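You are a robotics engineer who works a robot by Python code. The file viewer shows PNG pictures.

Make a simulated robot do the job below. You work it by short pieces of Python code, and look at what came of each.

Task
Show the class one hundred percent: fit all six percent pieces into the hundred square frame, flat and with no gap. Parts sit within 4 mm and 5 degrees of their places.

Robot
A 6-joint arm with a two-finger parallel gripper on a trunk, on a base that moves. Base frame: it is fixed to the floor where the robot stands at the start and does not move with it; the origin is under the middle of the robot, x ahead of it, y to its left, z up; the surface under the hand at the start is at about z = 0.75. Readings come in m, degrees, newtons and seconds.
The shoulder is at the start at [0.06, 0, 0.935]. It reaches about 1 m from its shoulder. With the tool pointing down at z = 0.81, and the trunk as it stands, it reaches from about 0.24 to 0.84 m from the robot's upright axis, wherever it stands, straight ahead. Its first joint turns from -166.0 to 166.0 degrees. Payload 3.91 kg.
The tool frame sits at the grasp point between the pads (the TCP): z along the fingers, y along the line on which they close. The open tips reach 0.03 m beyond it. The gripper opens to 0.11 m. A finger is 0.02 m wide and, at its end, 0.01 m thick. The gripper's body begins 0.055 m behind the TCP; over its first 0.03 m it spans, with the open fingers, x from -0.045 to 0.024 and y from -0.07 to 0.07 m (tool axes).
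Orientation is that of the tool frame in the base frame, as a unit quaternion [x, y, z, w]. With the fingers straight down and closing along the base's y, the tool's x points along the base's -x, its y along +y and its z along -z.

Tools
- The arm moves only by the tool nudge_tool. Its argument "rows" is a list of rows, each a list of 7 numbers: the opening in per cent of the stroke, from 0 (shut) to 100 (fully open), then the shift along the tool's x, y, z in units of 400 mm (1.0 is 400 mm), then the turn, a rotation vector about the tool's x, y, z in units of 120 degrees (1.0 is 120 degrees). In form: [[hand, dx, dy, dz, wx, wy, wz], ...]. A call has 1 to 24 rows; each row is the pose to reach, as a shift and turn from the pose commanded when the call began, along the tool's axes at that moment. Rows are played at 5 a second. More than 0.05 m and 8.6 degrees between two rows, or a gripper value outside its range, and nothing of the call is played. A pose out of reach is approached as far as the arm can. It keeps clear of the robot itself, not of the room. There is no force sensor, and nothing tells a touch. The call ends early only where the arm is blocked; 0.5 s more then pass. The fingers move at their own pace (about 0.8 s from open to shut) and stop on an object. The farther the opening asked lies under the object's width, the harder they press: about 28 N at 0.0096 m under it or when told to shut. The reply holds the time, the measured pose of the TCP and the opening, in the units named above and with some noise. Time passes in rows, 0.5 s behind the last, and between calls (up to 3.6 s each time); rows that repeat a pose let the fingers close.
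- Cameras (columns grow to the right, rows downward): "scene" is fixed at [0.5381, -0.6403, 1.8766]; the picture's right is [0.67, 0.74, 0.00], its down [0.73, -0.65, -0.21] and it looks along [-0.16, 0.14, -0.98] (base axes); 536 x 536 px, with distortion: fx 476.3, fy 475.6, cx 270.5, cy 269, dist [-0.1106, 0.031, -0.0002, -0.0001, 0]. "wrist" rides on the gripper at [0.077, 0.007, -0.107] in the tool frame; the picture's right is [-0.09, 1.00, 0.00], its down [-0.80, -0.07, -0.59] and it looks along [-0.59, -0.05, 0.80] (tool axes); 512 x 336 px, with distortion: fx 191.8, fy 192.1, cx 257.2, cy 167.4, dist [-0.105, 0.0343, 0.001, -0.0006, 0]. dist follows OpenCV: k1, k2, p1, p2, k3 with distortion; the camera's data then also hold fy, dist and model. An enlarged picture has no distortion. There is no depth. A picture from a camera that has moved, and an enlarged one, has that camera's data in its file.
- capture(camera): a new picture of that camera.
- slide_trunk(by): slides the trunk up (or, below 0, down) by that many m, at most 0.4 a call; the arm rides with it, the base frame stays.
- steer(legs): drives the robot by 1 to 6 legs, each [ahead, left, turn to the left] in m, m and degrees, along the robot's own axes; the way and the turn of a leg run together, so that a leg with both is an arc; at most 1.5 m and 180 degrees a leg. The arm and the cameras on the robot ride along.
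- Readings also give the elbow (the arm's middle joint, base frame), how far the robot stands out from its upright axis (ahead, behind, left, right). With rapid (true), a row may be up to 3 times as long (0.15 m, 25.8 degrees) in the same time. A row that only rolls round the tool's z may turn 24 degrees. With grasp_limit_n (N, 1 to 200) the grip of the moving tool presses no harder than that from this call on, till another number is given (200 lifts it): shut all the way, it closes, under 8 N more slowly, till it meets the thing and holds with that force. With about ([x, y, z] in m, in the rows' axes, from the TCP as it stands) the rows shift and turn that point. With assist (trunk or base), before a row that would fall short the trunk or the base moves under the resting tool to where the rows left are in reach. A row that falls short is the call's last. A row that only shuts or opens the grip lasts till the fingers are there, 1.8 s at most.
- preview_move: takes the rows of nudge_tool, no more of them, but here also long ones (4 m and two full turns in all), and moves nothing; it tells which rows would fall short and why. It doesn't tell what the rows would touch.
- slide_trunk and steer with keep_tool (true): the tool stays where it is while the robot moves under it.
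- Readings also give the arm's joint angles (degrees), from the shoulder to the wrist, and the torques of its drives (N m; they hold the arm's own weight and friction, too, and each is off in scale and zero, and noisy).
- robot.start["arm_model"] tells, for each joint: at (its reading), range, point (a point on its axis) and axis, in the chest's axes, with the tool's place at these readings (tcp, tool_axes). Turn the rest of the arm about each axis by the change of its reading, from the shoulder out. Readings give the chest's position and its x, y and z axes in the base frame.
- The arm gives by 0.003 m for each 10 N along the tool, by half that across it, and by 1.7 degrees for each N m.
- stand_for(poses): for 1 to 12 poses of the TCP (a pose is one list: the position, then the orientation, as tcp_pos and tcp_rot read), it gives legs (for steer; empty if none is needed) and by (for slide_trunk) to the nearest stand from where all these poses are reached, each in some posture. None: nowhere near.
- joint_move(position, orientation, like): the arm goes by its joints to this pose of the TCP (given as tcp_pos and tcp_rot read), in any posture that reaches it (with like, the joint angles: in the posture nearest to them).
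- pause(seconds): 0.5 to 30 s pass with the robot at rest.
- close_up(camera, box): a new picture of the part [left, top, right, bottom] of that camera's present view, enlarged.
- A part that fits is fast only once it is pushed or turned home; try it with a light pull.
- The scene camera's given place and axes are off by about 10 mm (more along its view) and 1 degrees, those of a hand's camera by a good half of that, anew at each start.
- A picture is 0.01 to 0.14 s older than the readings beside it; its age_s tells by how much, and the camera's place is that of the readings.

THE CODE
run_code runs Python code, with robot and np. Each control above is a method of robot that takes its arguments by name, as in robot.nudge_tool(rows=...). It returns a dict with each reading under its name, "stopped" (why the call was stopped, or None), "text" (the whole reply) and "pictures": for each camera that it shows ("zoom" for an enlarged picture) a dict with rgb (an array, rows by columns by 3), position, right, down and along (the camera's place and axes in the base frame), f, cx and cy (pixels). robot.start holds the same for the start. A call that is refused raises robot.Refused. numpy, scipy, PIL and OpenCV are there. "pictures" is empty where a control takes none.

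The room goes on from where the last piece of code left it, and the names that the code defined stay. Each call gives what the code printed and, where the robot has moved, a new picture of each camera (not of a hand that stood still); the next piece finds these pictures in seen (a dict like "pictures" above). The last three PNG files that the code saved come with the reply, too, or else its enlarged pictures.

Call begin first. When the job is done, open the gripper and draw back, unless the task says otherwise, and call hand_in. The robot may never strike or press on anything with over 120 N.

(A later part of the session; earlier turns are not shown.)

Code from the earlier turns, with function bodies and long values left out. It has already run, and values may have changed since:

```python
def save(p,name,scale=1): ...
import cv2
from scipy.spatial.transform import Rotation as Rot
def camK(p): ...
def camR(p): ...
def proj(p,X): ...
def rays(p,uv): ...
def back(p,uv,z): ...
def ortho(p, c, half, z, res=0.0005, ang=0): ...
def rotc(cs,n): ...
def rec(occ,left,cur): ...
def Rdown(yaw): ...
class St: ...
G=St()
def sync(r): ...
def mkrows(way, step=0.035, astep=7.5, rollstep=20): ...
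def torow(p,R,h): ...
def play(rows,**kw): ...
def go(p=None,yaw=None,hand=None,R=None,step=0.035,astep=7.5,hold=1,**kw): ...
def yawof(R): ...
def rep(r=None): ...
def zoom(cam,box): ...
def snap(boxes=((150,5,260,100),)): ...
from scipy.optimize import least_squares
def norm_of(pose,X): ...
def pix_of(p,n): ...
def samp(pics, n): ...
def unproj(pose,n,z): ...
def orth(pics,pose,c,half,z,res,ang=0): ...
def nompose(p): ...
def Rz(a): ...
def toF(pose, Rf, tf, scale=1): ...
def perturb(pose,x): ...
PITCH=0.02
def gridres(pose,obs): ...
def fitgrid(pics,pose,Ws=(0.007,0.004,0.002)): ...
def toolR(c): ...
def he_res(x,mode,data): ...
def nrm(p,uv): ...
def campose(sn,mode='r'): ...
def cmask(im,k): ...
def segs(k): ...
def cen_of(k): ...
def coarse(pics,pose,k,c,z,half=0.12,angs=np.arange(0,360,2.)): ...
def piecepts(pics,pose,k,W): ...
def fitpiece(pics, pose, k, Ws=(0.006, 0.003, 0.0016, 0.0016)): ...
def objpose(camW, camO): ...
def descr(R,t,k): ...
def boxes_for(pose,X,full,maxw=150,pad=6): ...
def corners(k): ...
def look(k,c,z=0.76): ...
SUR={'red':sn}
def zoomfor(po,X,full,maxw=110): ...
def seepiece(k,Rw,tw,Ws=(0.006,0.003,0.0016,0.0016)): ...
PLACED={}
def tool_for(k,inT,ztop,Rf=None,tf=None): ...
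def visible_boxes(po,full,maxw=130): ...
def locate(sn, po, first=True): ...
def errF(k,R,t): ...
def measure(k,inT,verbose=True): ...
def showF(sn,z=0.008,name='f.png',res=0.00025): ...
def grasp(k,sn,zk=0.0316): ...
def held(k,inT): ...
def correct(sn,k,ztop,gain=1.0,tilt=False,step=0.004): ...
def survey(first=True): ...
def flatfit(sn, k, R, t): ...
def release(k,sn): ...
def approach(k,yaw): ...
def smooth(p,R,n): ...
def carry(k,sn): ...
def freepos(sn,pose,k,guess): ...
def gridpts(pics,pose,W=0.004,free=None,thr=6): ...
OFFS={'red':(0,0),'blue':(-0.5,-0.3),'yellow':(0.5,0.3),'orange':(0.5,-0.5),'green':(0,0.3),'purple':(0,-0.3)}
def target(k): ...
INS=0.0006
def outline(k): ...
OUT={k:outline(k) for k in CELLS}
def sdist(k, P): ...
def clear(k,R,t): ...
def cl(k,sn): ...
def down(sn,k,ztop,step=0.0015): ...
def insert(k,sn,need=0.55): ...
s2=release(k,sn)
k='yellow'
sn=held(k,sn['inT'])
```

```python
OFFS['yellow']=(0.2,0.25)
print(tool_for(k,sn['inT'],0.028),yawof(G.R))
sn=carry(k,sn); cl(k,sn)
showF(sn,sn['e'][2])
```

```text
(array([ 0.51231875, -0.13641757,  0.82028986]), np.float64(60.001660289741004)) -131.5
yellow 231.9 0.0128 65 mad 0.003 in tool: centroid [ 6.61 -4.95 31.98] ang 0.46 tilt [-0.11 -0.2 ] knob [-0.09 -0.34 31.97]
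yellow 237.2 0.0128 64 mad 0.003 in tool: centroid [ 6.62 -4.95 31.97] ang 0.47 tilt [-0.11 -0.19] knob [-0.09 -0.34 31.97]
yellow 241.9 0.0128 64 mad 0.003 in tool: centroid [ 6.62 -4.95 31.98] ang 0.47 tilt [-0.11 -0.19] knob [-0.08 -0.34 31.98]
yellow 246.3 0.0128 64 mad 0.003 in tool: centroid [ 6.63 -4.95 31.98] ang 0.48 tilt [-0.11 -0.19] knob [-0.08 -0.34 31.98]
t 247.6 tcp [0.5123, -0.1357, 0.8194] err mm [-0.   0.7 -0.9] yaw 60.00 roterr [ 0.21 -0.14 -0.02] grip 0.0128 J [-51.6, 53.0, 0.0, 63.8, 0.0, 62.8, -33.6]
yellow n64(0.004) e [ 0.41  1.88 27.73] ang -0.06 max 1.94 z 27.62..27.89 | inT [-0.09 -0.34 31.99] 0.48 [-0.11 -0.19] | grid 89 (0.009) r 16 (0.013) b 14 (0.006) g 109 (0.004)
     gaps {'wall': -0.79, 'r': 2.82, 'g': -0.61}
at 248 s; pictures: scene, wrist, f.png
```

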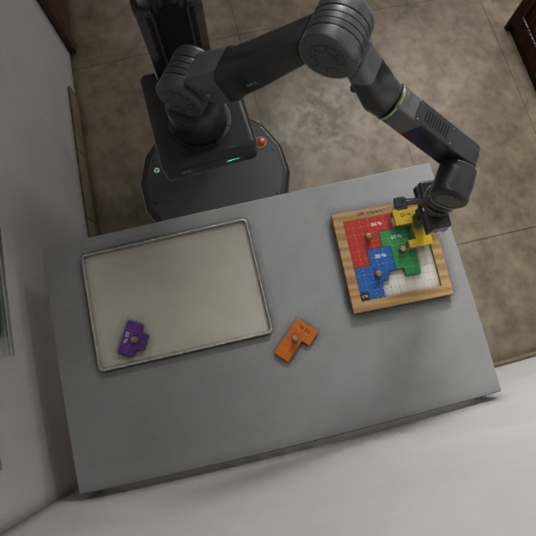

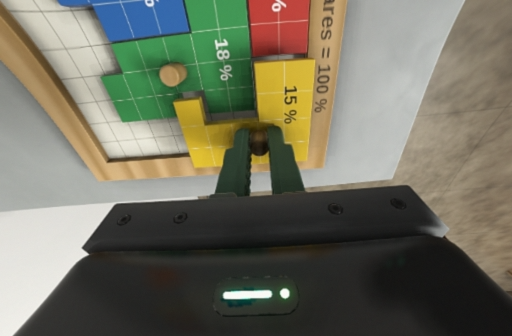

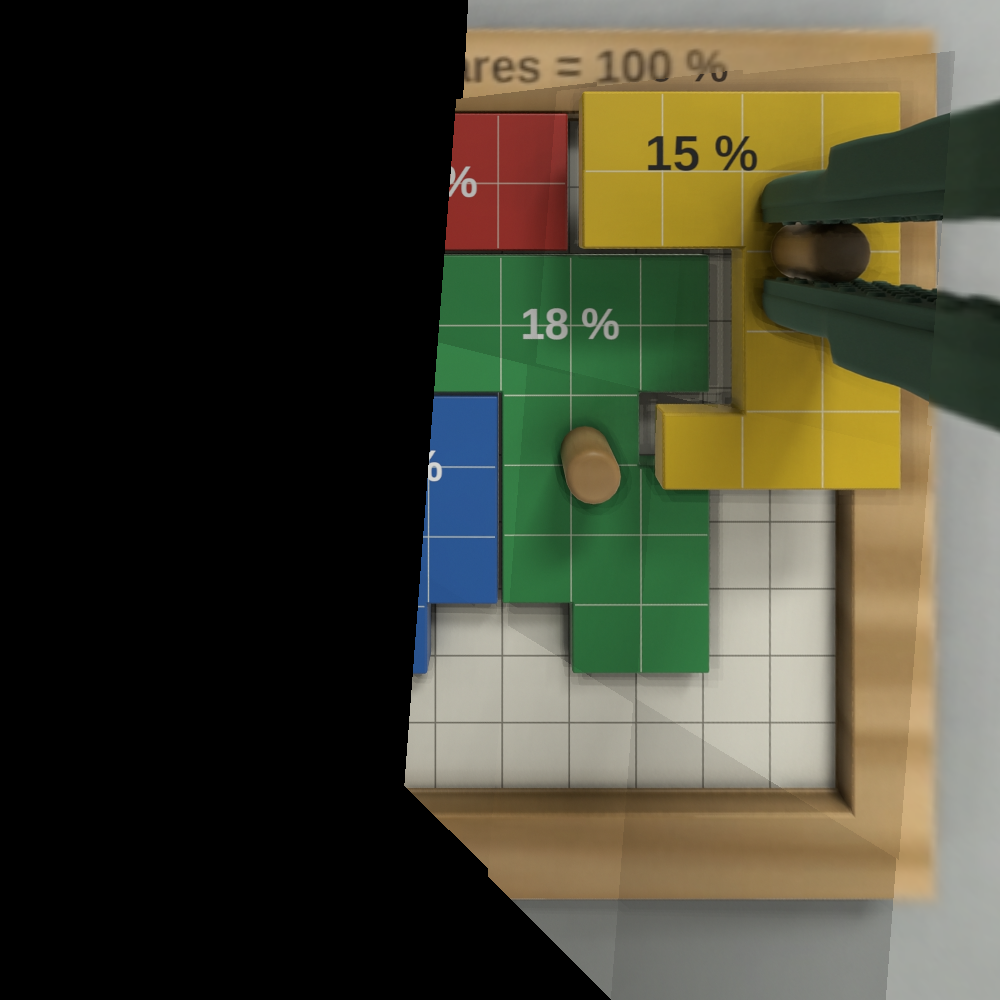

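```python
def shifted(a,b):
    return np.degrees(np.linalg.norm(Rot.from_matrix(a[0].T@b[0]).as_rotvec()))
def insert(k,sn,need=0.7):
    for it in range(10):
        if cl(k,sn)>need and sn['e'][2]<0.0188: break
        sn=correct(sn,k,0.0180,gain=0.6,tilt=(sn['zr'][1]-sn['zr'][0]>0.001))
    else:
        print('not aligned'); return sn
    ref=sn['inT']
    sn=down(sn,k,0.0142); c=cl(k,sn)
    if shifted(ref,sn['inT'])>0.45 or sn['e'][2]>0.0158: print('touching?'); return sn
    sn=correct(sn,k,0.0112,gain=0.5 if sn['mx']>0.0005 else 0,step=0.002); cl(k,sn)
    if shifted(ref,sn['inT'])>0.45 or sn['e'][2]>0.0128: print('touching?'); return sn
    sn=correct(sn,k,0.0087,gain=0.5 if sn['mx']>0.0005 else 0,step=0.002); cl(k,sn)
    return sn
sn=correct(sn,k,0.0200,gain=0.8)
sn=insert(k,sn); showF(sn)
```

```text
yellow n63(0.003) e [-2.000e-02 -7.000e-02  2.009e+01] ang -0.06 max 0.10 z 19.99..20.24 | inT [-0.08 -0.34 31.98] 0.48 [-0.1  -0.19] | grid 87 (0.011) r 16 (0.016) b 11 (0.003) g 108 (0.005)
     gaps {'wall': 1.16, 'r': 2.39, 'g': 1.01}
yellow n63(0.003) e [ 0.06  0.39 17.94] ang -0.06 max 0.45 z 17.84..18.09 | inT [-0.08 -0.34 31.97] 0.48 [-0.11 -0.19] | grid 87 (0.013) r 16 (0.022) b 10 (0.005) g 107 (0.006)
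     gaps {'wall': 0.7, 'r': 2.47, 'g': 0.88}
yellow n63(0.002) e [ 0.07  0.39 17.93] ang -0.06 max 0.45 z 17.83..18.08 | inT [-0.08 -0.34 31.98] 0.48 [-0.11 -0.19] | grid 87 (0.013) r 16 (0.022) b 10 (0.005) g 107 (0.006)
     gaps {'wall': 0.7, 'r': 2.48, 'g': 0.88}
yellow n63(0.003) e [ 0.07  0.4  17.92] ang -0.06 max 0.46 z 17.82..18.07 | inT [-0.08 -0.34 31.98] 0.48 [-0.1  -0.19] | grid 86 (0.014) r 16 (0.021) b 10 (0.005) g 107 (0.006)
     gaps {'wall': 0.69, 'r': 2.48, 'g': 0.87}
yellow n63(0.003) e [-0.07 -0.35 18.13] ang 0.24 max 0.58 z 18.02..18.27 | inT [-0.08 -0.34 31.97] 0.49 [-0.11 -0.19] | grid 88 (0.007) r 16 (0.017) b 9 (0.008) g 108 (0.008)
     gaps {'wall': 1.03, 'r': 2.14, 'g': 0.54}
yellow n63(0.003) e [-0.98  0.33 18.  ] ang 0.23 max 1.15 z 17.90..18.14 | inT [-0.08 -0.34 31.97] 0.49 [-0.11 -0.18] | grid 88 (0.008) r 16 (0.020) b 12 (0.006) g 109 (0.008)
     gaps {'wall': 0.72, 'r': 1.22, 'g': 0.64}
yellow n63(0.002) e [ 0.07  0.61 17.82] ang 0.23 max 0.71 z 17.73..17.94 | inT [-0.08 -0.34 31.97] 0.49 [-0.11 -0.19] | grid 87 (0.009) r 16 (0.018) b 9 (0.002) g 107 (0.004)
     gaps {'wall': 0.44, 'r': 2.28, 'g': 0.78}
yellow n63(0.003) e [ 0.51 -0.28 18.22] ang -0.26 max 0.70 z 18.13..18.39 | inT [-0.08 -0.34 31.98] 0.49 [-0.1  -0.18] | grid 88 (0.012) r 16 (0.023) b 9 (0.002) g 107 (0.005)
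     gaps {'wall': 0.51, 'r': 2.92, 'g': 0.85}
yellow n63(0.003) e [ 0.52 -0.28 18.25] ang -0.27 max 0.71 z 18.16..18.42 | inT [-0.08 -0.34 31.98] 0.49 [-0.1  -0.19] | grid 88 (0.011) r 16 (0.023) b 9 (0.003) g 107 (0.005)
     gaps {'wall': 0.5, 'r': 2.94, 'g': 0.85}
yellow n63(0.003) e [-0.38  0.37 18.09] ang 0.23 max 0.55 z 17.94..18.34 | inT [-0.08 -0.34 31.98] 0.49 [-0.11 -0.19] | grid 87 (0.011) r 16 (0.021) b 10 (0.003) g 108 (0.006)
     gaps {'wall': 0.68, 'r': 1.83, 'g': 1.02}
yellow n63(0.003) e [ 0.5  -0.36 17.87] ang 0.23 max 0.74 z 17.74..18.10 | inT [-0.08 -0.34 31.98] 0.50 [-0.1  -0.18] | grid 85 (0.013) r 16 (0.022) b 9 (0.012) g 108 (0.007)
not aligned
at 262 s; pictures: scene, wrist, f.png
```

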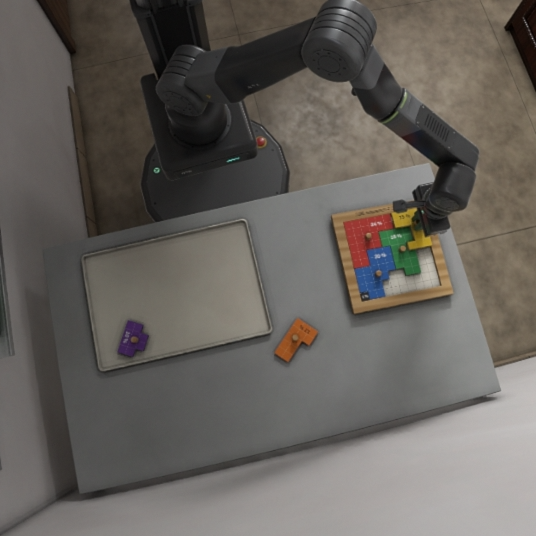

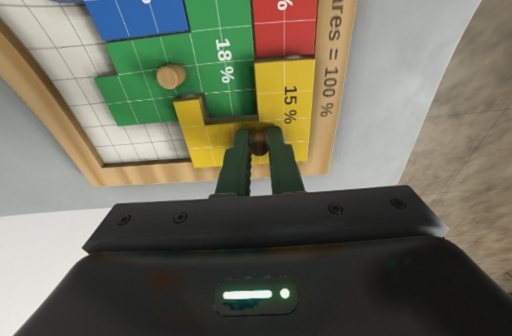

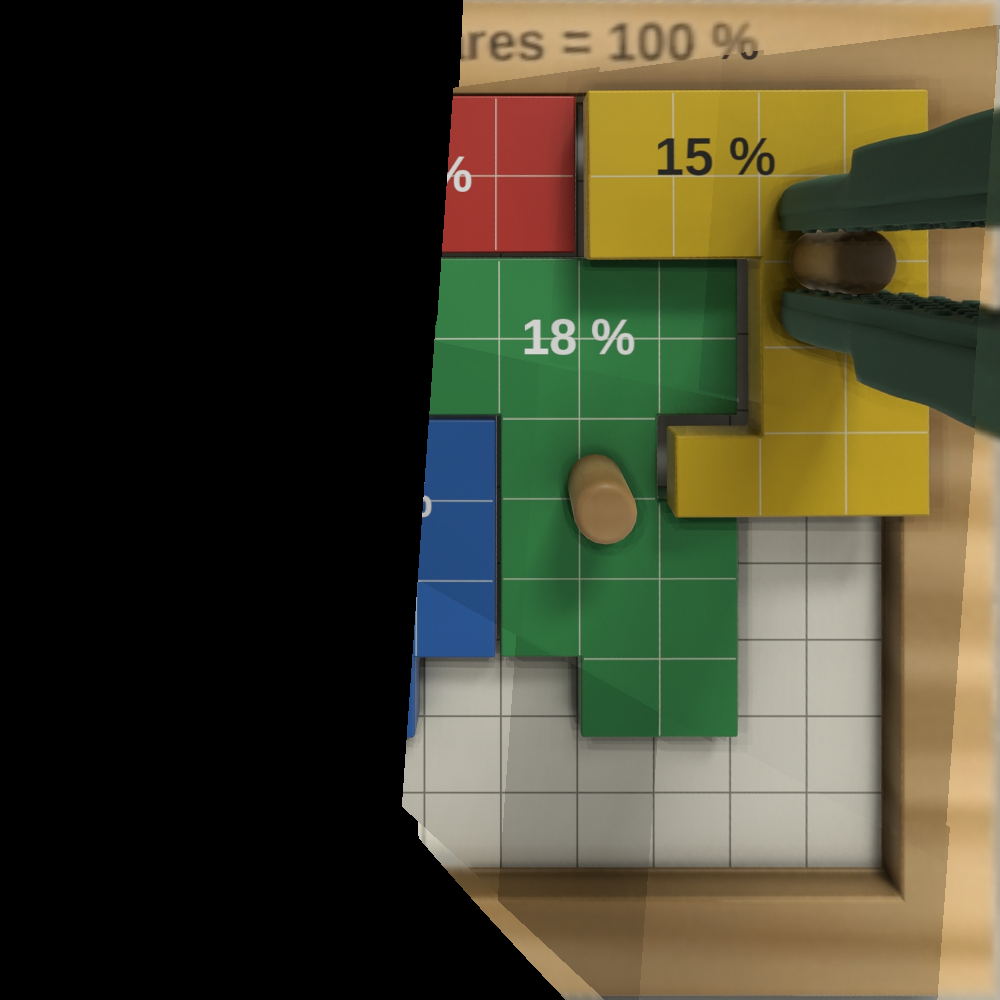

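```python
sn=insert(k,sn,need=0.4); showF(sn)
```

```text
gaps {'wall': 0.47, 'r': 2.71, 'g': 0.54}
yellow n64(0.003) e [ 0.4   0.13 13.64] ang 0.23 max 0.64 z 13.50..13.89 | inT [-0.08 -0.34 31.98] 0.50 [-0.1  -0.18] | grid 85 (0.007) r 16 (0.012) b 9 (0.006) g 107 (0.005)
     gaps {'wall': 0.56, 'r': 2.61, 'g': 1.03}
yellow n64(0.003) e [ 0.27 -0.35 11.47] ang -0.27 max 0.48 z 11.27..11.78 | inT [-0.08 -0.34 31.98] 0.50 [-0.1  -0.19] | grid 84 (0.007) r 16 (0.020) b 9 (0.021) g 107 (0.006)
     gaps {'wall': 0.75, 'r': 2.68, 'g': 0.79}
yellow n63(0.003) e [ 0.29 -0.26  8.56] ang -0.28 max 0.48 z 8.35..8.89 | inT [-0.08 -0.34 31.98] 0.50 [-0.1  -0.18] | grid 84 (0.005) r 16 (0.014) b 9 (0.011) g 107 (0.007)
     gaps {'wall': 0.73, 'r': 2.7, 'g': 0.88}
at 266 s; pictures: scene, wrist, f.png
```

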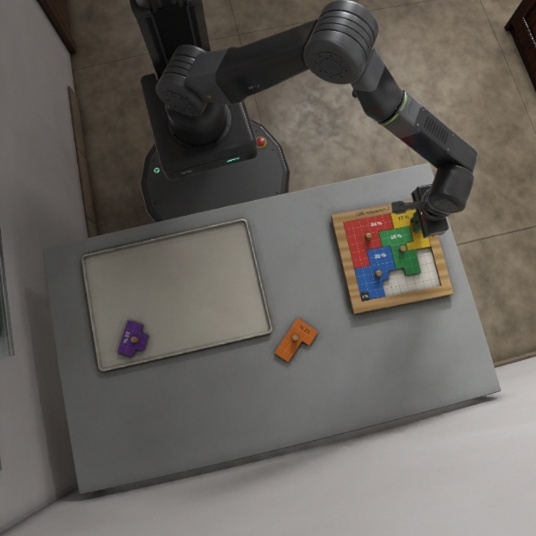

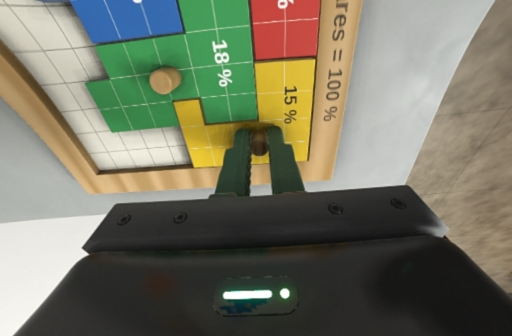

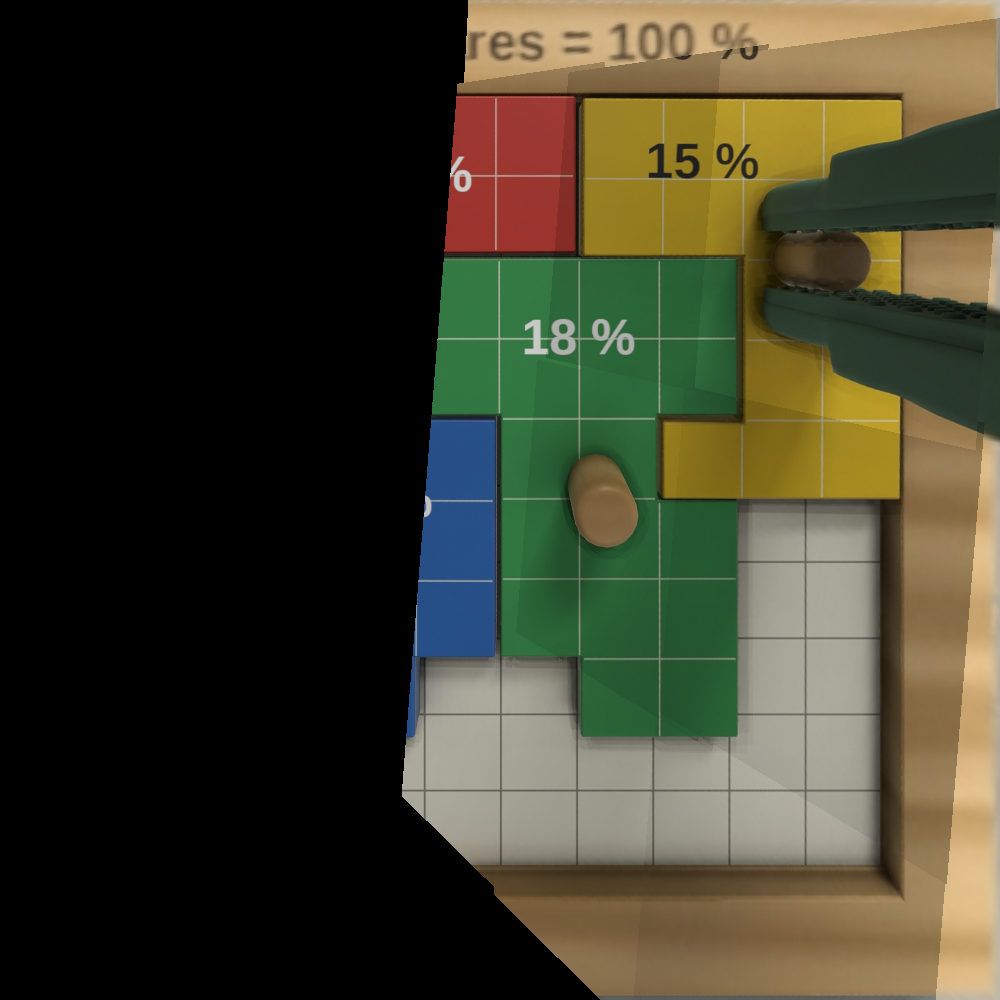

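```python
s2=release(k,sn); print(clear(k,*PLACED[k])); showF(s2)
k='orange'
sn=approach(k,105)
sn=grasp(k,sn)
go(G.p+[0,0,0.02],step=0.006,hold=1)
sn=held(k,sn['inT'])
```

```text
grid 92 (0.007) r 16 (0.020) b 22 (0.010) g 109 (0.006)
frame [ 0.5288 -0.2303  0.7597] 59.60
yellow free fit n75(0.005) e [0.28 0.25 8.11] ang -0.27 max 0.51 z 8.07..8.17
   flat fit [ 0.27  0.25 -0.26  8.13] mad 0.005
{'wall': 0.66, 'r': 2.69, 'g': 0.91}
orange 59 mad 0.013 centroid [ 523.9  -543.41  755.16] ang 14.74 tilt [ 0.31 -0.23] | knob in tool [ 0.96  0.12 56.22]
orange 59 mad 0.026 centroid [ 523.98 -543.25  755.4 ] ang 14.85 tilt [0.24 0.23] | knob in tool [ 0.24  0.13 51.09]
t 275.8 tcp [0.5208, -0.5426, 0.8065] err mm [-0.2  2.4 -0.9] yaw 105.11 roterr [-0.09  0.07  0.11] grip 0.0335 J [-13.1, 54.2, 0.0, 64.0, -0.1, 61.8, -117.0]
orange 54 mad 0.017 centroid [ 524.44 -543.22  756.27] ang 14.79 tilt [0.22 0.02] | knob in tool [-0.23  0.85 33.61]
orange 52 mad 0.008 centroid [ 523.27 -543.04  755.46] ang 14.66 tilt [-0.11  0.04] | knob in tool [-0.14  0.24 31.85]
t 280.0 tcp [0.5203, -0.5434, 0.7874] err mm [ 0.2  1.8 -0. ] yaw 105.11 roterr [-0.09  0.07  0.11] grip 0.0125 J [-13.0, 55.8, 0.0, 64.4, -0.1, 59.8, -117.1]
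orange 38 mad 0.002 centroid [ 523.59 -542.87  755.76] ang 14.80 tilt [-0.24  0.16] | knob in tool [-0.72 -0.15 31.66]
orange 282.1 0.0125 38 mad 0.001 in tool: centroid [ 0.29 -3.15 31.67] ang -89.75 tilt [-0.12 -0.12] knob [-0.73 -0.15 31.67]
at 282 s; pictures: scene, wrist, f.png
```

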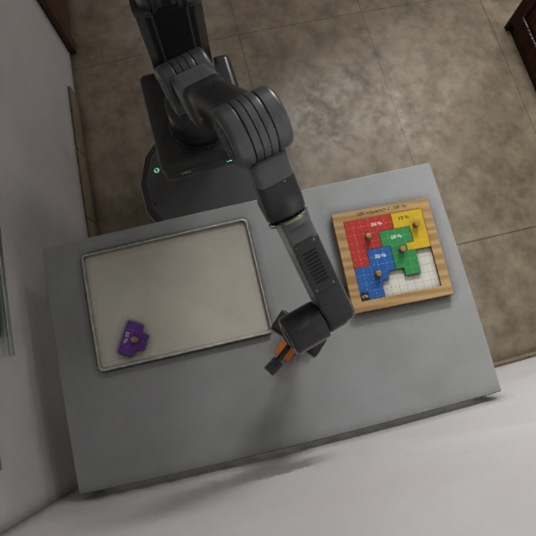

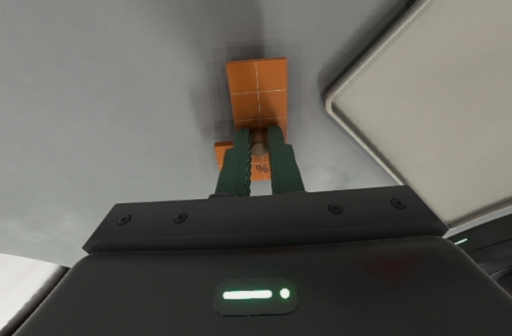

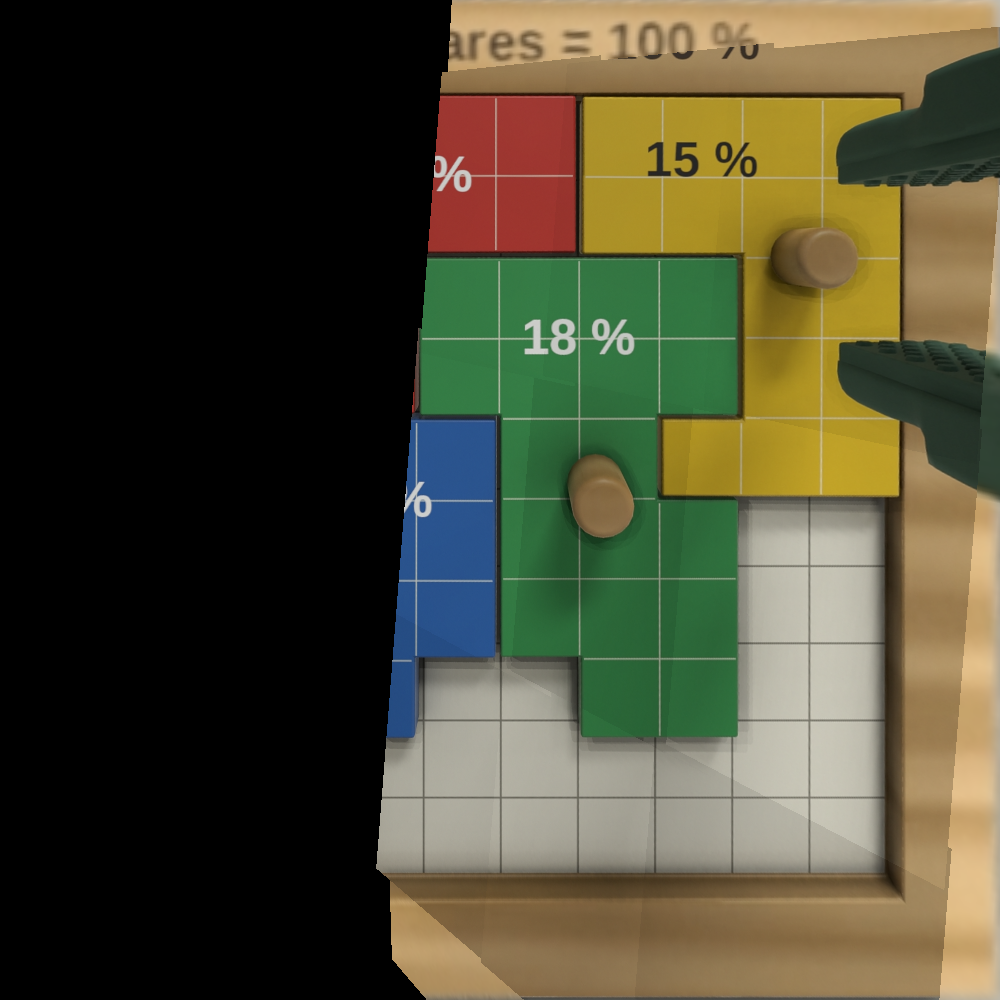

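```python
OFFS['orange']=(0.15,-0.1)
print(tool_for(k,sn['inT'],0.028),yawof(G.R))
sn=carry(k,sn); cl(k,sn)
def overlay(sn,k,name='p.png'):
    c=cen_of(k); half=0.065; res=0.00013
    im=orth([sn['full']]+sn['zs'],sn['pp'],c,half,0,res).copy(); n=im.shape[0]
    for p in OUT[k][::4]:
        cv2.circle(im,(int(round((p[0]-c[0])/res+(n-1)/2)),int(round(-(p[1]-c[1])/res+(n-1)/2))),1,(255,255,255),-1)
    save(im,name)
overlay(sn,k); showF(sn,sn['e'][2])
```

```text
(array([ 0.61441589, -0.19156172,  0.81996614]), np.float64(-30.19929697869341)) 105.00000000000001
orange 288.1 0.0125 40 mad 0.001 in tool: centroid [ 0.28 -3.15 31.66] ang -89.74 tilt [-0.14 -0.14] knob [-0.73 -0.15 31.66]
orange 292.6 0.0125 41 mad 0.001 in tool: centroid [ 0.29 -3.15 31.65] ang -89.73 tilt [-0.15 -0.13] knob [-0.73 -0.15 31.64]
orange 297.1 0.0125 39 mad 0.001 in tool: centroid [ 0.29 -3.14 31.64] ang -89.73 tilt [-0.17 -0.15] knob [-0.73 -0.15 31.64]
t 298.4 tcp [0.6141, -0.1901, 0.8181] err mm [-0.3  1.5 -1.8] yaw -29.80 roterr [-0.08  0.14  0.39] grip 0.0125 J [-43.8, 63.4, 0.0, 42.5, 0.0, 74.1, 48.5]
orange n39(0.001) e [ 1.58  2.34 27.68] ang 0.30 max 2.45 z 27.35..28.07 | inT [-0.73 -0.15 31.63] -89.73 [-0.18 -0.16] | grid 37 (0.005) r 61 (0.018) b 125 (0.012) g 87 (0.007) y 24 (0.036)
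     gaps {'wall': -0.55, 'g': -0.55, 'y': -0.74}
at 299 s; pictures: scene, wrist, p.png, f.png
```

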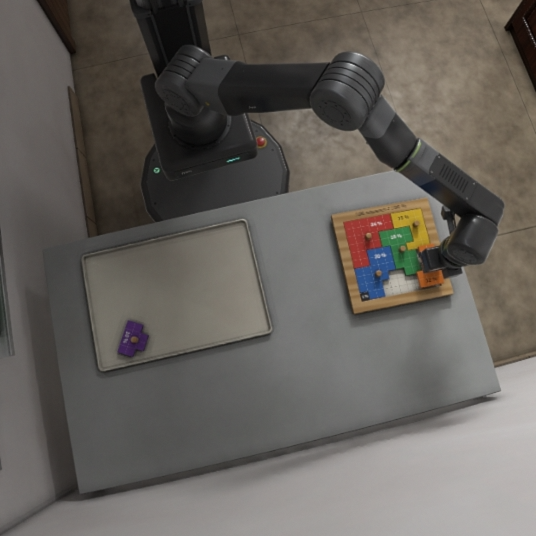

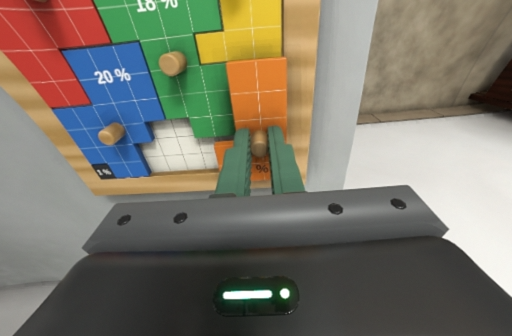

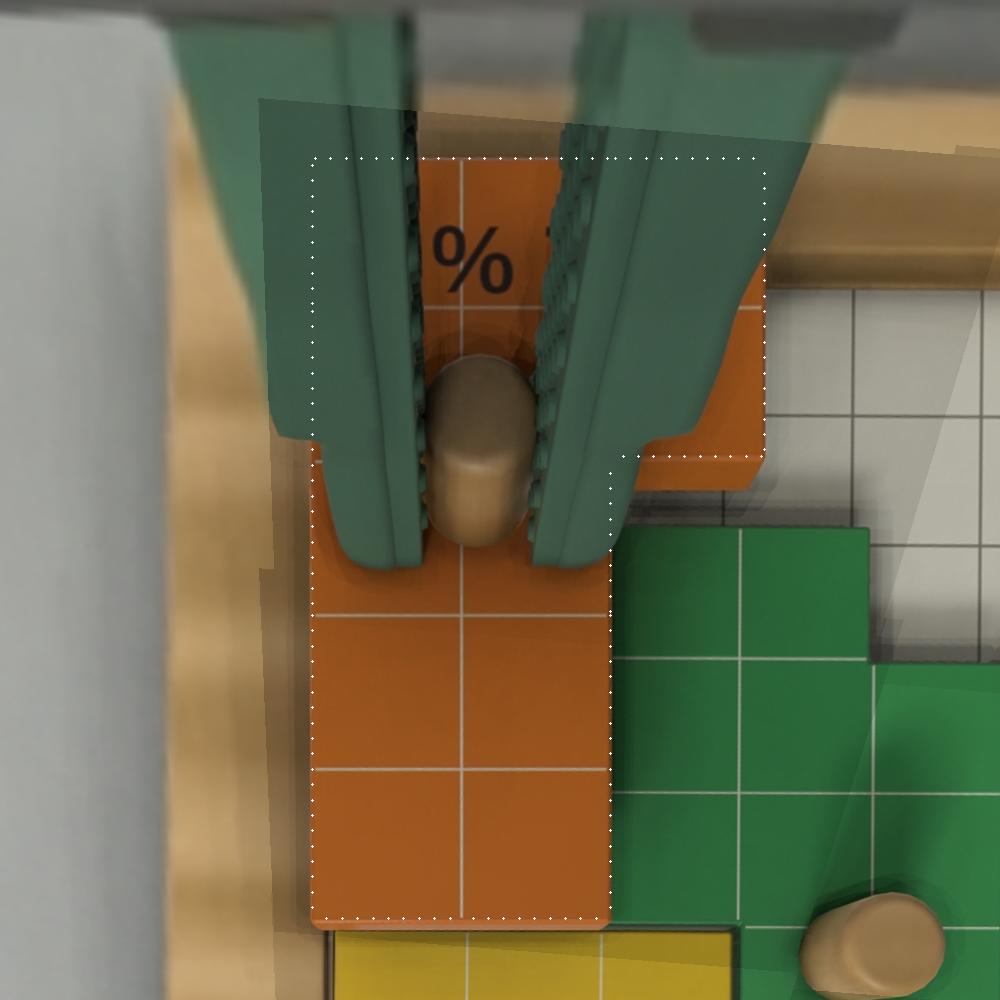

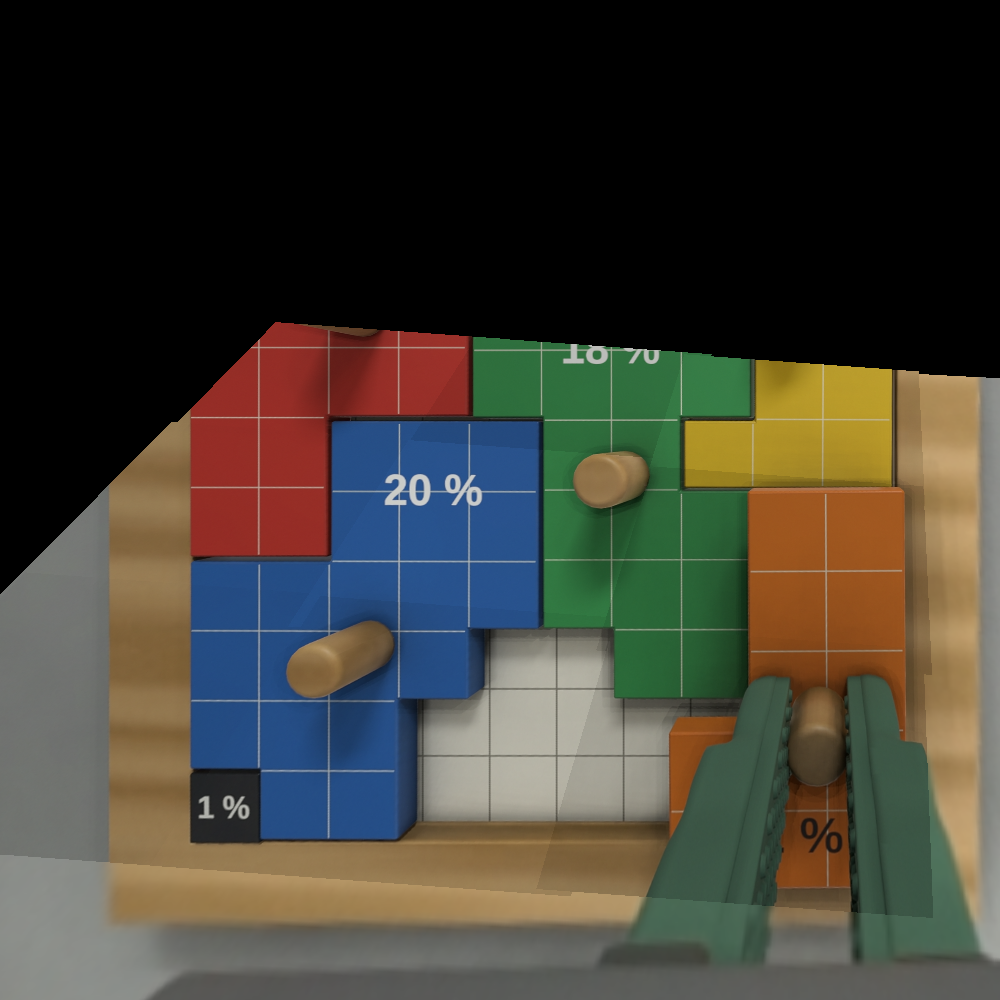

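```python
sn=correct(sn,k,0.0200,gain=0.85)
sn=insert(k,sn,need=0.55); showF(sn)
```

```text
orange n39(0.001) e [ 0.73  0.1  20.53] ang -0.19 max 0.92 z 20.16..20.98 | inT [-0.73 -0.15 31.63] -89.73 [-0.18 -0.16] | grid 38 (0.010) r 52 (0.016) b 124 (0.012) g 79 (0.010) y 23 (0.028)
     gaps {'wall': 0.34, 'g': 1.43, 'y': 1.65}
orange n40(0.001) e [ 0.82  0.53 18.26] ang -0.20 max 1.02 z 17.87..18.71 | inT [-0.72 -0.15 31.63] -89.73 [-0.18 -0.15] | grid 37 (0.004) r 53 (0.016) b 124 (0.012) g 79 (0.011) y 23 (0.030)
     gaps {'wall': 0.24, 'g': 1.0, 'y': 1.23}
orange n40(0.001) e [-0.46 -0.42 17.78] ang -0.20 max 0.61 z 17.40..18.23 | inT [-0.73 -0.15 31.64] -89.73 [-0.18 -0.15] | grid 38 (0.006) r 46 (0.012) b 124 (0.007) g 79 (0.006) y 23 (0.028)
     gaps {'wall': 0.8, 'g': 0.96, 'y': 2.19}
orange n39(0.001) e [ 0.52 -0.82 13.83] ang -0.20 max 0.90 z 13.45..14.28 | inT [-0.72 -0.15 31.63] -89.73 [-0.18 -0.16] | grid 39 (0.008) r 38 (0.021) b 124 (0.012) g 78 (0.012) y 22 (0.042)
     gaps {'wall': 0.41, 'g': 1.93, 'y': 2.58}
orange n40(0.001) e [-0.58 -0.62 11.17] ang -0.20 max 0.74 z 10.79..11.62 | inT [-0.73 -0.15 31.63] -89.72 [-0.18 -0.15] | grid 39 (0.007) r 35 (0.020) b 123 (0.013) g 78 (0.010) y 22 (0.036)
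     gaps {'wall': 0.61, 'g': 0.84, 'y': 2.38}
orange n40(0.001) e [-0.42  0.04  8.36] ang 0.29 max 0.70 z 8.07..8.69 | inT [-0.73 -0.15 31.63] -89.69 [-0.05 -0.18] | grid 39 (0.014) r 35 (0.030) b 123 (0.011) g 78 (0.021) y 22 (0.071)
     gaps {'wall': 1.16, 'g': 0.81, 'y': 1.54}
at 307 s; pictures: scene, wrist, f.png
```

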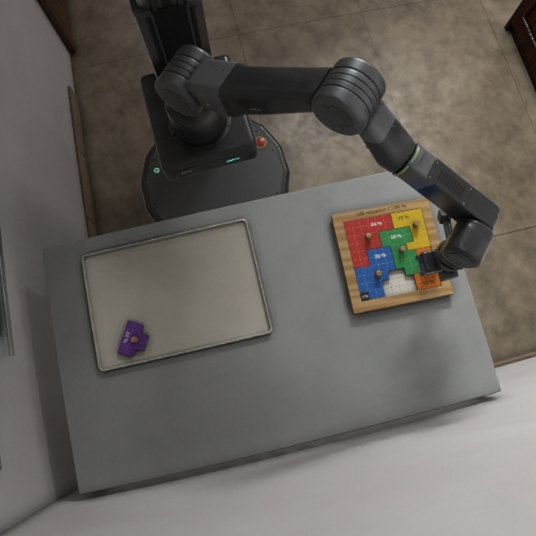

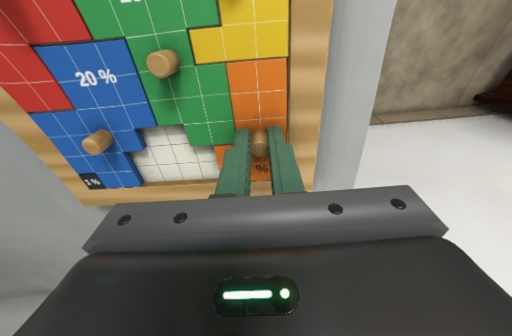

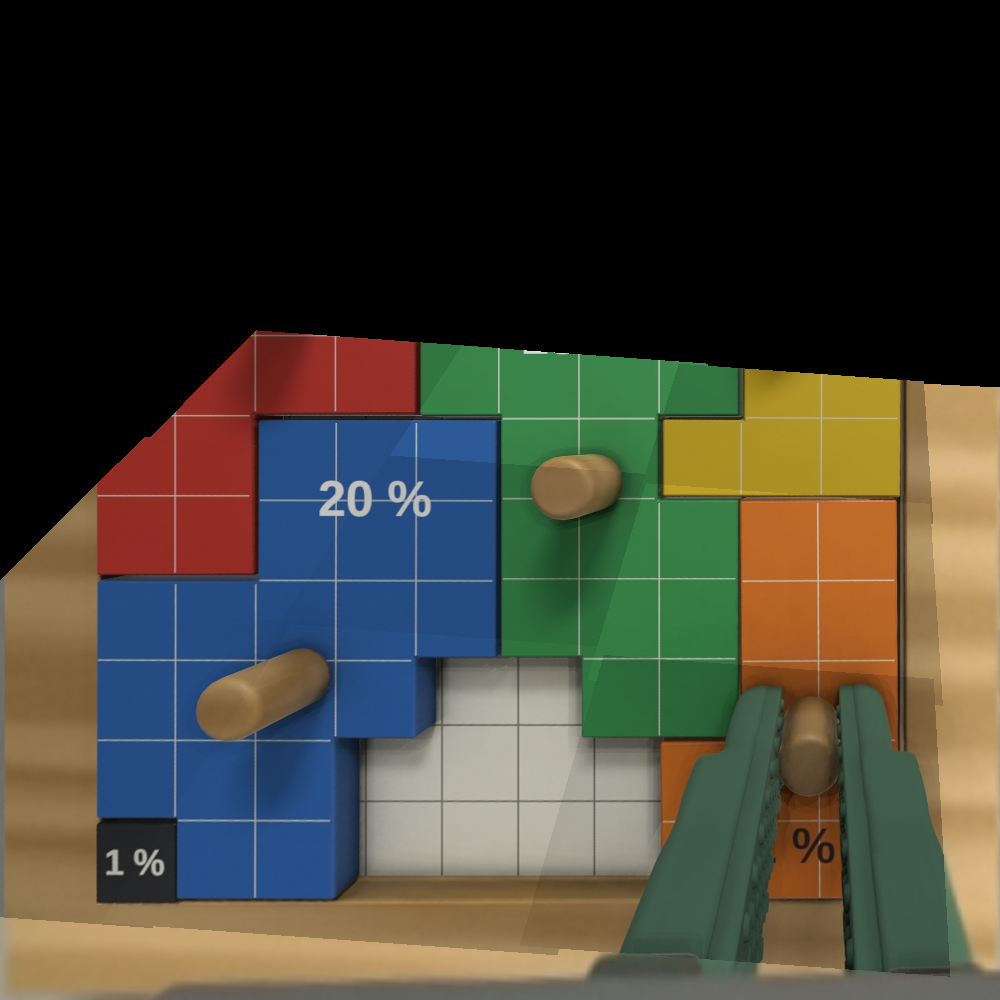

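```python
s2=release(k,sn); print(clear(k,*PLACED[k])); showF(s2)
k='purple'
best=max(((min(clear(k,Rz(90),np.array([7*PITCH-0.1+dx/1000,-0.1+dy/1000,0])).values()),dx,dy) for dx in np.arange(-1,1.01,0.1) for dy in np.arange(-1,1.01,0.1)))
print(best); OFFS[k]=best[1:]
R,t=SUR[k]['obj']; a=np.degrees(np.arctan2(R[1,0],R[0,0])); c=R@np.r_[cen_of(k),0]+t; c[2]=0.7598
SUR[k]['obj']=(Rz(a),c-Rz(a)@np.r_[cen_of(k),0])
sn=approach(k,-56.6)
sn=grasp(k,sn)
go(G.p+[0,0,0.02],step=0.006,hold=1)
sn=held(k,sn['inT']); overlay(sn,k)
```

```text
grid 39 (0.013) r 67 (0.018) b 126 (0.013) g 87 (0.019) y 24 (0.071)
frame [ 0.5268 -0.2332  0.7607] 59.51
orange free fit n60(0.015) e [0.67 0.01 8.07] ang 0.43 max 1.01 z 8.04..8.10
   flat fit [0.67 0.02 0.43 8.11] mad 0.014
{'wall': 0.26, 'g': 1.76, 'y': 1.51}
(1.18, np.float64(-0.1000000000000002), np.float64(-0.20000000000000018))
purple 51 mad 0.006 centroid [ 269.29 -836.    758.97] ang 32.97 tilt [-0.71  0.55] | knob in tool [ 0.52 -1.53 57.89]
purple 46 mad 0.003 centroid [ 270.33 -835.3   758.41] ang 33.00 tilt [-0.66  0.48] | knob in tool [-0.45  0.41 51.55]
t 319.9 tcp [0.2767, -0.8307, 0.81] err mm [ 1.4  0.9 -0.9] yaw -56.72 roterr [-0.26  0.01 -0.12] grip 0.0327 J [22.9, 50.8, 0.0, 70.3, -0.2, 58.7, 8.7]
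purple 43 mad 0.002 centroid [ 269.73 -835.25  759.14] ang 32.92 tilt [-0.69  0.42] | knob in tool [ 0.49 -0.43 32.91]
purple 43 mad 0.002 centroid [ 269.52 -835.27  759.37] ang 32.88 tilt [-0.62  0.49] | knob in tool [ 0.43 -0.37 32.8 ]
purple 43 mad 0.004 centroid [ 267.51 -835.48  759.56] ang 32.86 tilt [-0.57  0.46] | knob in tool [ 0.43 -0.36 32.81]
purple 43 mad 0.002 centroid [ 267.22 -835.4   759.56] ang 32.84 tilt [-0.55  0.48] | knob in tool [ 0.43 -0.37 32.81]
t 326.5 tcp [0.2745, -0.8314, 0.7925] err mm [ 0.3 -0.1  3.8] yaw -56.56 roterr [-0.21 -0.15  0.04] grip 0.0126 J [23.0, 52.4, 0.0, 70.9, -0.1, 56.5, 8.6]
purple 28 mad 0.004 centroid [ 267.31 -835.84  759.72] ang 32.22 tilt [-0.39  0.6 ] | knob in tool [ 0.14 -0.28 32.78]
purple 329.0 0.0126 28 mad 0.004 in tool: centroid [ 0.26 -8.27 32.87] ang 91.02 tilt [ 0.58 -0.29] knob [ 0.12 -0.28 32.83]
at 329 s; pictures: scene, wrist, f.png, p.png
```

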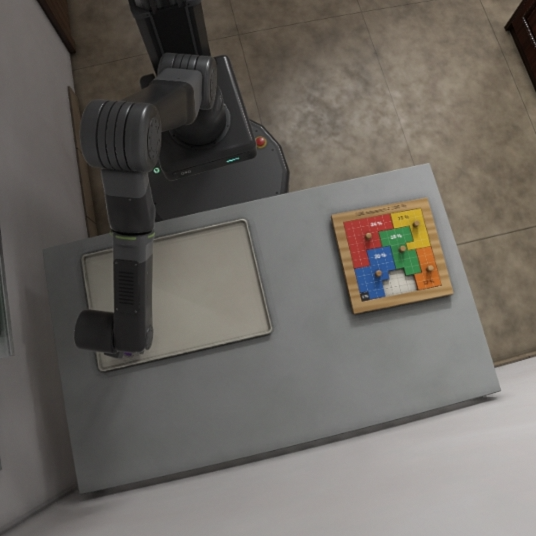

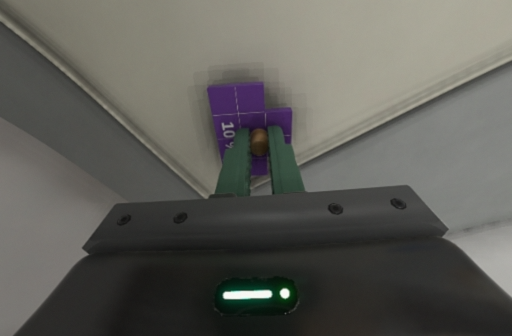

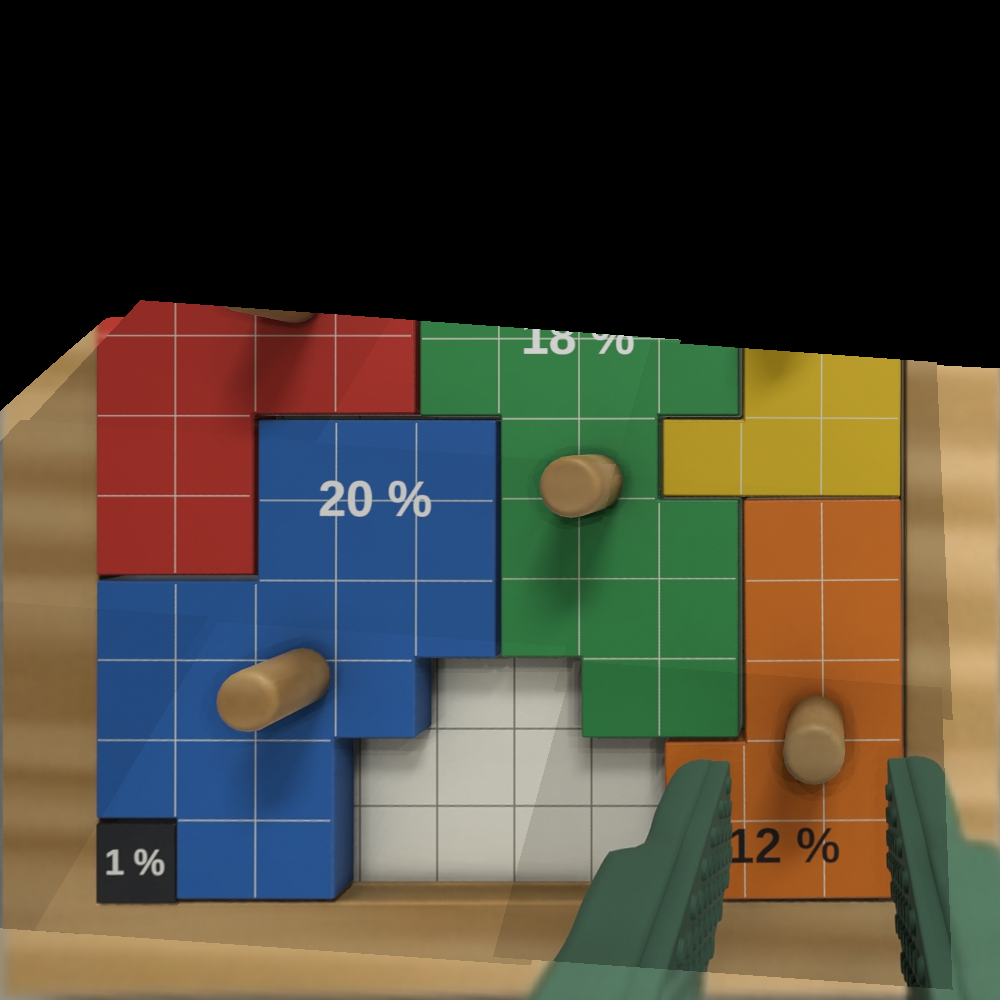

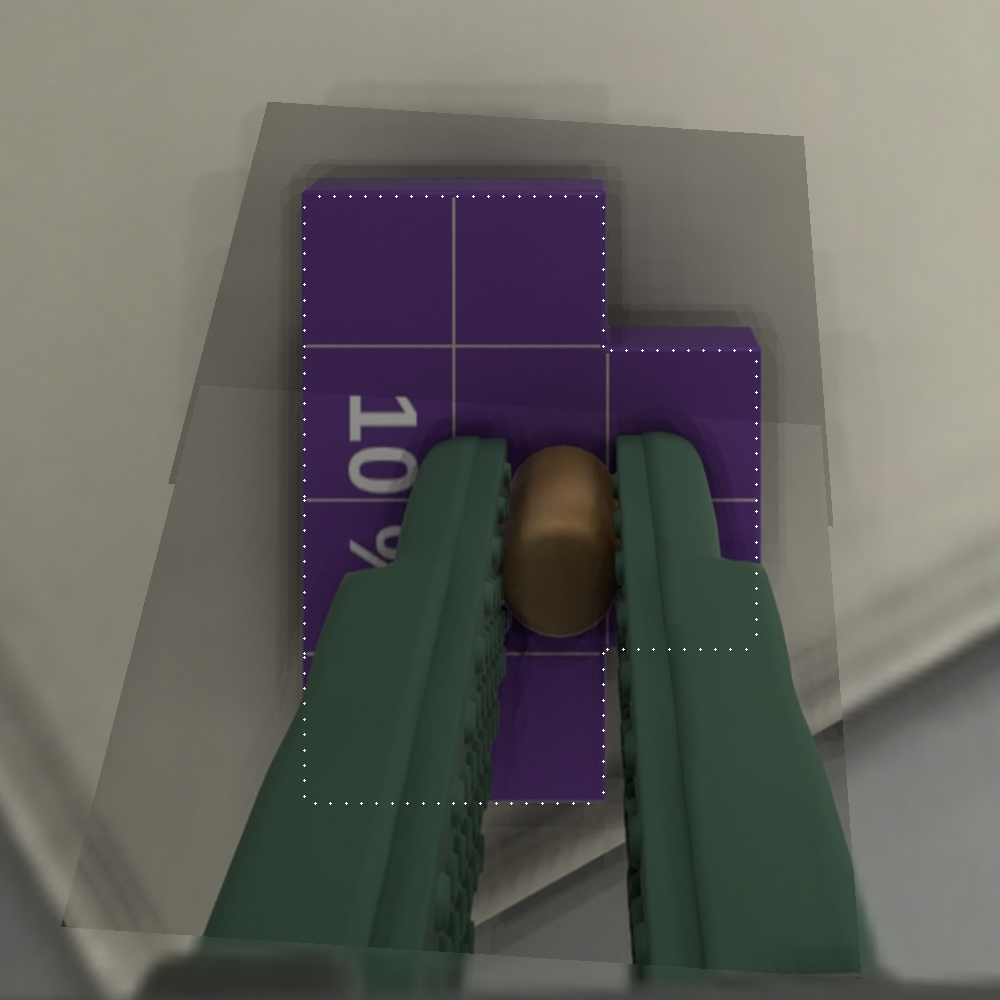

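```python
def edgepts(pics,pose,k,W=0.0015):
    obs=[]; off=np.arange(-W,W+1e-9,0.00005); al=np.linspace(-0.001,0.001,7); C=pose[1]
    for ax,a,b,sg in segs(k)[1]:
        e0=a*PITCH-sg*INS
        z=-0.008 if (C[ax]-e0)*sg>0.002 else -0.0003
        ss=np.array([(b+f)*PITCH for f in (0.25,0.4,0.6,0.75)])
        X=np.zeros((len(ss),len(al),len(off),3)); X[...,2]=z
        X[...,ax]=e0+sg*off[None,None,:]; X[...,1-ax]=ss[:,None,None]+al[None,:,None]
        v,ok=samp(pics,norm_of(pose,X).reshape(-1,len(off),2)); v=v.reshape(len(ss),len(al),len(off),3).mean(1); ok=ok.reshape(len(ss),-1).all(1)
        cm=cmask(np.clip(v,0,255).astype(np.uint8),k)
        for q in range(len(ss)):
            if not ok[q] or cm[q,:10].mean()<0.8 or cm[q,-10:].any(): continue
            o=v[q,-10:].mean(0); i_=v[q,:12].mean(0)
            if o[1]>1.2*o[0]: continue
            w=(v[q,:,2]+v[q,:,0]-2*v[q,:,1]); w0=w[:12].mean(); w1=w[-10:].mean(); u=(w-w1)/(w0-w1)
            j=np.where(u<0.5)[0][0]
            if j<3: continue
            d=off[j-1]+(u[j-1]-0.5)/(u[j-1]-u[j])*0.00005
            Y=np.zeros(3);Y[2]=z;Y[ax]=e0+sg*d;Y[1-ax]=ss[q]
            obs.append([ax,e0,*norm_of(pose,Y),z,sg])
    return np.array(obs)
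def edgeres(pose,o):
    Y=unproj(pose,o[:,2:4],o[:,4])
    return (np.where(o[:,0]==0,Y[:,0],Y[:,1])-o[:,1])*1000*o[:,5]
sv=SUR['purple']; cw=campose(sv); R,t=sv['obj']; a0=np.degrees(np.arctan2(R[1,0],R[0,0]))
po=sv['pp']
for it in range(2):
    eo=edgepts(sv['zs'],po,k)
    mk=lambda x: toF(cw,Rz(a0+x[2]),t+np.array([x[0],x[1],x[3]])/1000)
    o=least_squares(lambda x:edgeres(mk(x),eo)-x[4],np.zeros(5),loss='cauchy',f_scale=0.1); po=mk(o.x)
    print(len(eo),np.round(o.x,2),np.median(np.abs(o.fun)),'z',t[2]+o.x[3]/1000)
lo=piecepts(sv['zs'],po,k,0.0016); lr=gridres(po,lo)
for ax in (0,1):
    for a in np.unique(lo[lo[:,0]==ax,1]):
        m=(lo[:,0]==ax)&(lo[:,1]==a); print('line',ax,a,m.sum(),np.round(np.median(lr[m]),3),np.round(np.std(lr[m]),3))
eo=edgepts(sn['zs'],sn['pp'],k); er=edgeres(sn['pp'],eo)
for key in np.unique(eo[:,[0,1,5]],axis=0):
    m=(eo[:,[0,1,5]]==key).all(1); print('held edge',key,m.sum(),np.round(np.median(er[m]),2))
```

```text
56 [-0.44  0.55  0.07  1.73  0.07] 0.029653920907478072 z 0.7615327609501376
56 [-0.38  0.49  0.08  1.48  0.09] 0.013749123848395578 z 0.7612774914549971
line 0 0.02 20 0.052 0.012
line 0 0.04 6 -0.237 0.005
line 1 0.02 10 -0.052 0.012
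line 1 0.04 11 -0.176 0.017
line 1 0.06 10 -0.315 0.008
held edge [ 0.e+00  6.e-04 -1.e+00] 12 0.36
held edge [0.     0.0394 1.    ] 8 0.39
held edge [0.     0.0594 1.    ] 5 0.6
held edge [ 1.e+00  6.e-04 -1.e+00] 3 0.02
held edge [1.     0.0794 1.    ] 8 0.61
at 329 s; pictures: none, as the robot has not moved
```

```python
LOFF={(0,1):0.052,(0,2):-0.237,(1,1):-0.052,(1,2):-0.176,(1,3):-0.315}
if '_pp0' not in globals(): _pp0=piecepts; _fp0=fitpiece
def piecepts(pics,pose,k,W):
    o=_pp0(pics,pose,k,W)
    if k=='purple':
        for r_ in o: r_[1]+=LOFF[(int(r_[0]),int(round(r_[1]/PITCH)))]/1000
    return o
def fitpiece(pics,pose,k,Ws=(0.006,0.003,0.0016,0.0016)):
    pose,obs,res=_fp0(pics,pose,k,Ws)
    if k=='purple':
        eo=edgepts(pics,pose,k)
        if len(eo)>10 and globals().get('USE_EDGES',True):
            o=least_squares(lambda x:np.r_[gridres(perturb(pose,x),obs),0.5*(edgeres(perturb(pose,x),eo)-0.09)],np.zeros(6),loss='cauchy',f_scale=0.06,x_scale=[1,1,1,.1,.1,.1])
            pose=perturb(pose,o.x); res=gridres(pose,obs)
    return pose,obs,res
for USE_EDGES in (False,True):
    sn=held(k,sn['inT'])
    eo=edgepts(sn['zs'],sn['pp'],k); er=edgeres(sn['pp'],eo)
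    print([ (key.tolist(),round(float(np.median(er[(eo[:,[0,1,5]]==key).all(1)])),2)) for key in np.unique(eo[:,[0,1,5]],axis=0)])
print(tool_for(k,sn['inT'],0.028),yawof(G.R))
sn=carry(k,sn); cl(k,sn)
overlay(sn,k); showF(sn,sn['e'][2])
```

```text
purple 329.5 0.0126 28 mad 0.002 in tool: centroid [ 1.31 -8.08 31.14] ang 91.07 tilt [-0.1  -0.22] knob [ 1.16 -0.08 31.11]
[([0.0, 0.0006, -1.0], 0.03), ([0.0, 0.0394, 1.0], 0.19), ([0.0, 0.059399999999999994, 1.0], 0.11), ([1.0, 0.0006, -1.0], 0.04)]
purple 330.0 0.0126 28 mad 0.006 in tool: centroid [ 1.3  -8.05 31.18] ang 91.03 tilt [-0.08 -0.34] knob [ 1.16 -0.05 31.13]
[([0.0, 0.0006, -1.0], 0.07), ([0.0, 0.0394, 1.0], 0.16), ([0.0, 0.059399999999999994, 1.0], 0.1), ([1.0, 0.0006, -1.0], 0.06)]
(array([ 0.58454068, -0.26360063,  0.81943105]), np.float64(60.5776661365983)) -56.6
purple 335.7 0.0126 27 mad 0.015 in tool: centroid [ 1.24 -8.05 31.31] ang 91.00 tilt [-0.07 -0.52] knob [ 1.1  -0.05 31.23]
purple 341.0 0.0126 27 mad 0.016 in tool: centroid [ 1.28 -8.04 31.23] ang 91.01 tilt [-0.06 -0.55] knob [ 1.14 -0.04 31.15]
purple 345.4 0.0126 27 mad 0.006 in tool: centroid [ 1.34 -8.01 31.11] ang 91.02 tilt [-0.12 -0.48] knob [ 1.200e+00 -2.000e-02  3.105e+01]
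purple 349.9 0.0126 27 mad 0.004 in tool: centroid [ 1.32 -8.04 31.16] ang 91.05 tilt [-0.02 -0.39] knob [ 1.17 -0.04 31.11]
t 351.2 tcp [0.5842, -0.2626, 0.8191] err mm [-0.4  1.  -0.3] yaw 60.41 roterr [-0.12  0.2  -0.18] grip 0.0126 J [-38.6, 57.9, 0.0, 54.0, -0.1, 68.1, -46.9]
purple n27(0.002) e [ 0.11  0.5  27.75] ang -0.32 max 0.72 z 27.47..27.96 | inT [ 1.16 -0.06 31.14] 91.09 [-0.03 -0.29] | grid 1 (0.318) r 121 (0.012) b 120 (0.008) g 40 (0.038) y 20 (0.018) o 20 (0.033)
     gaps {'wall': 1.48, 'b': 0.56, 'g': 0.95, 'o': 2.02}
at 352 s; pictures: scene, wrist, p.png, f.png
```

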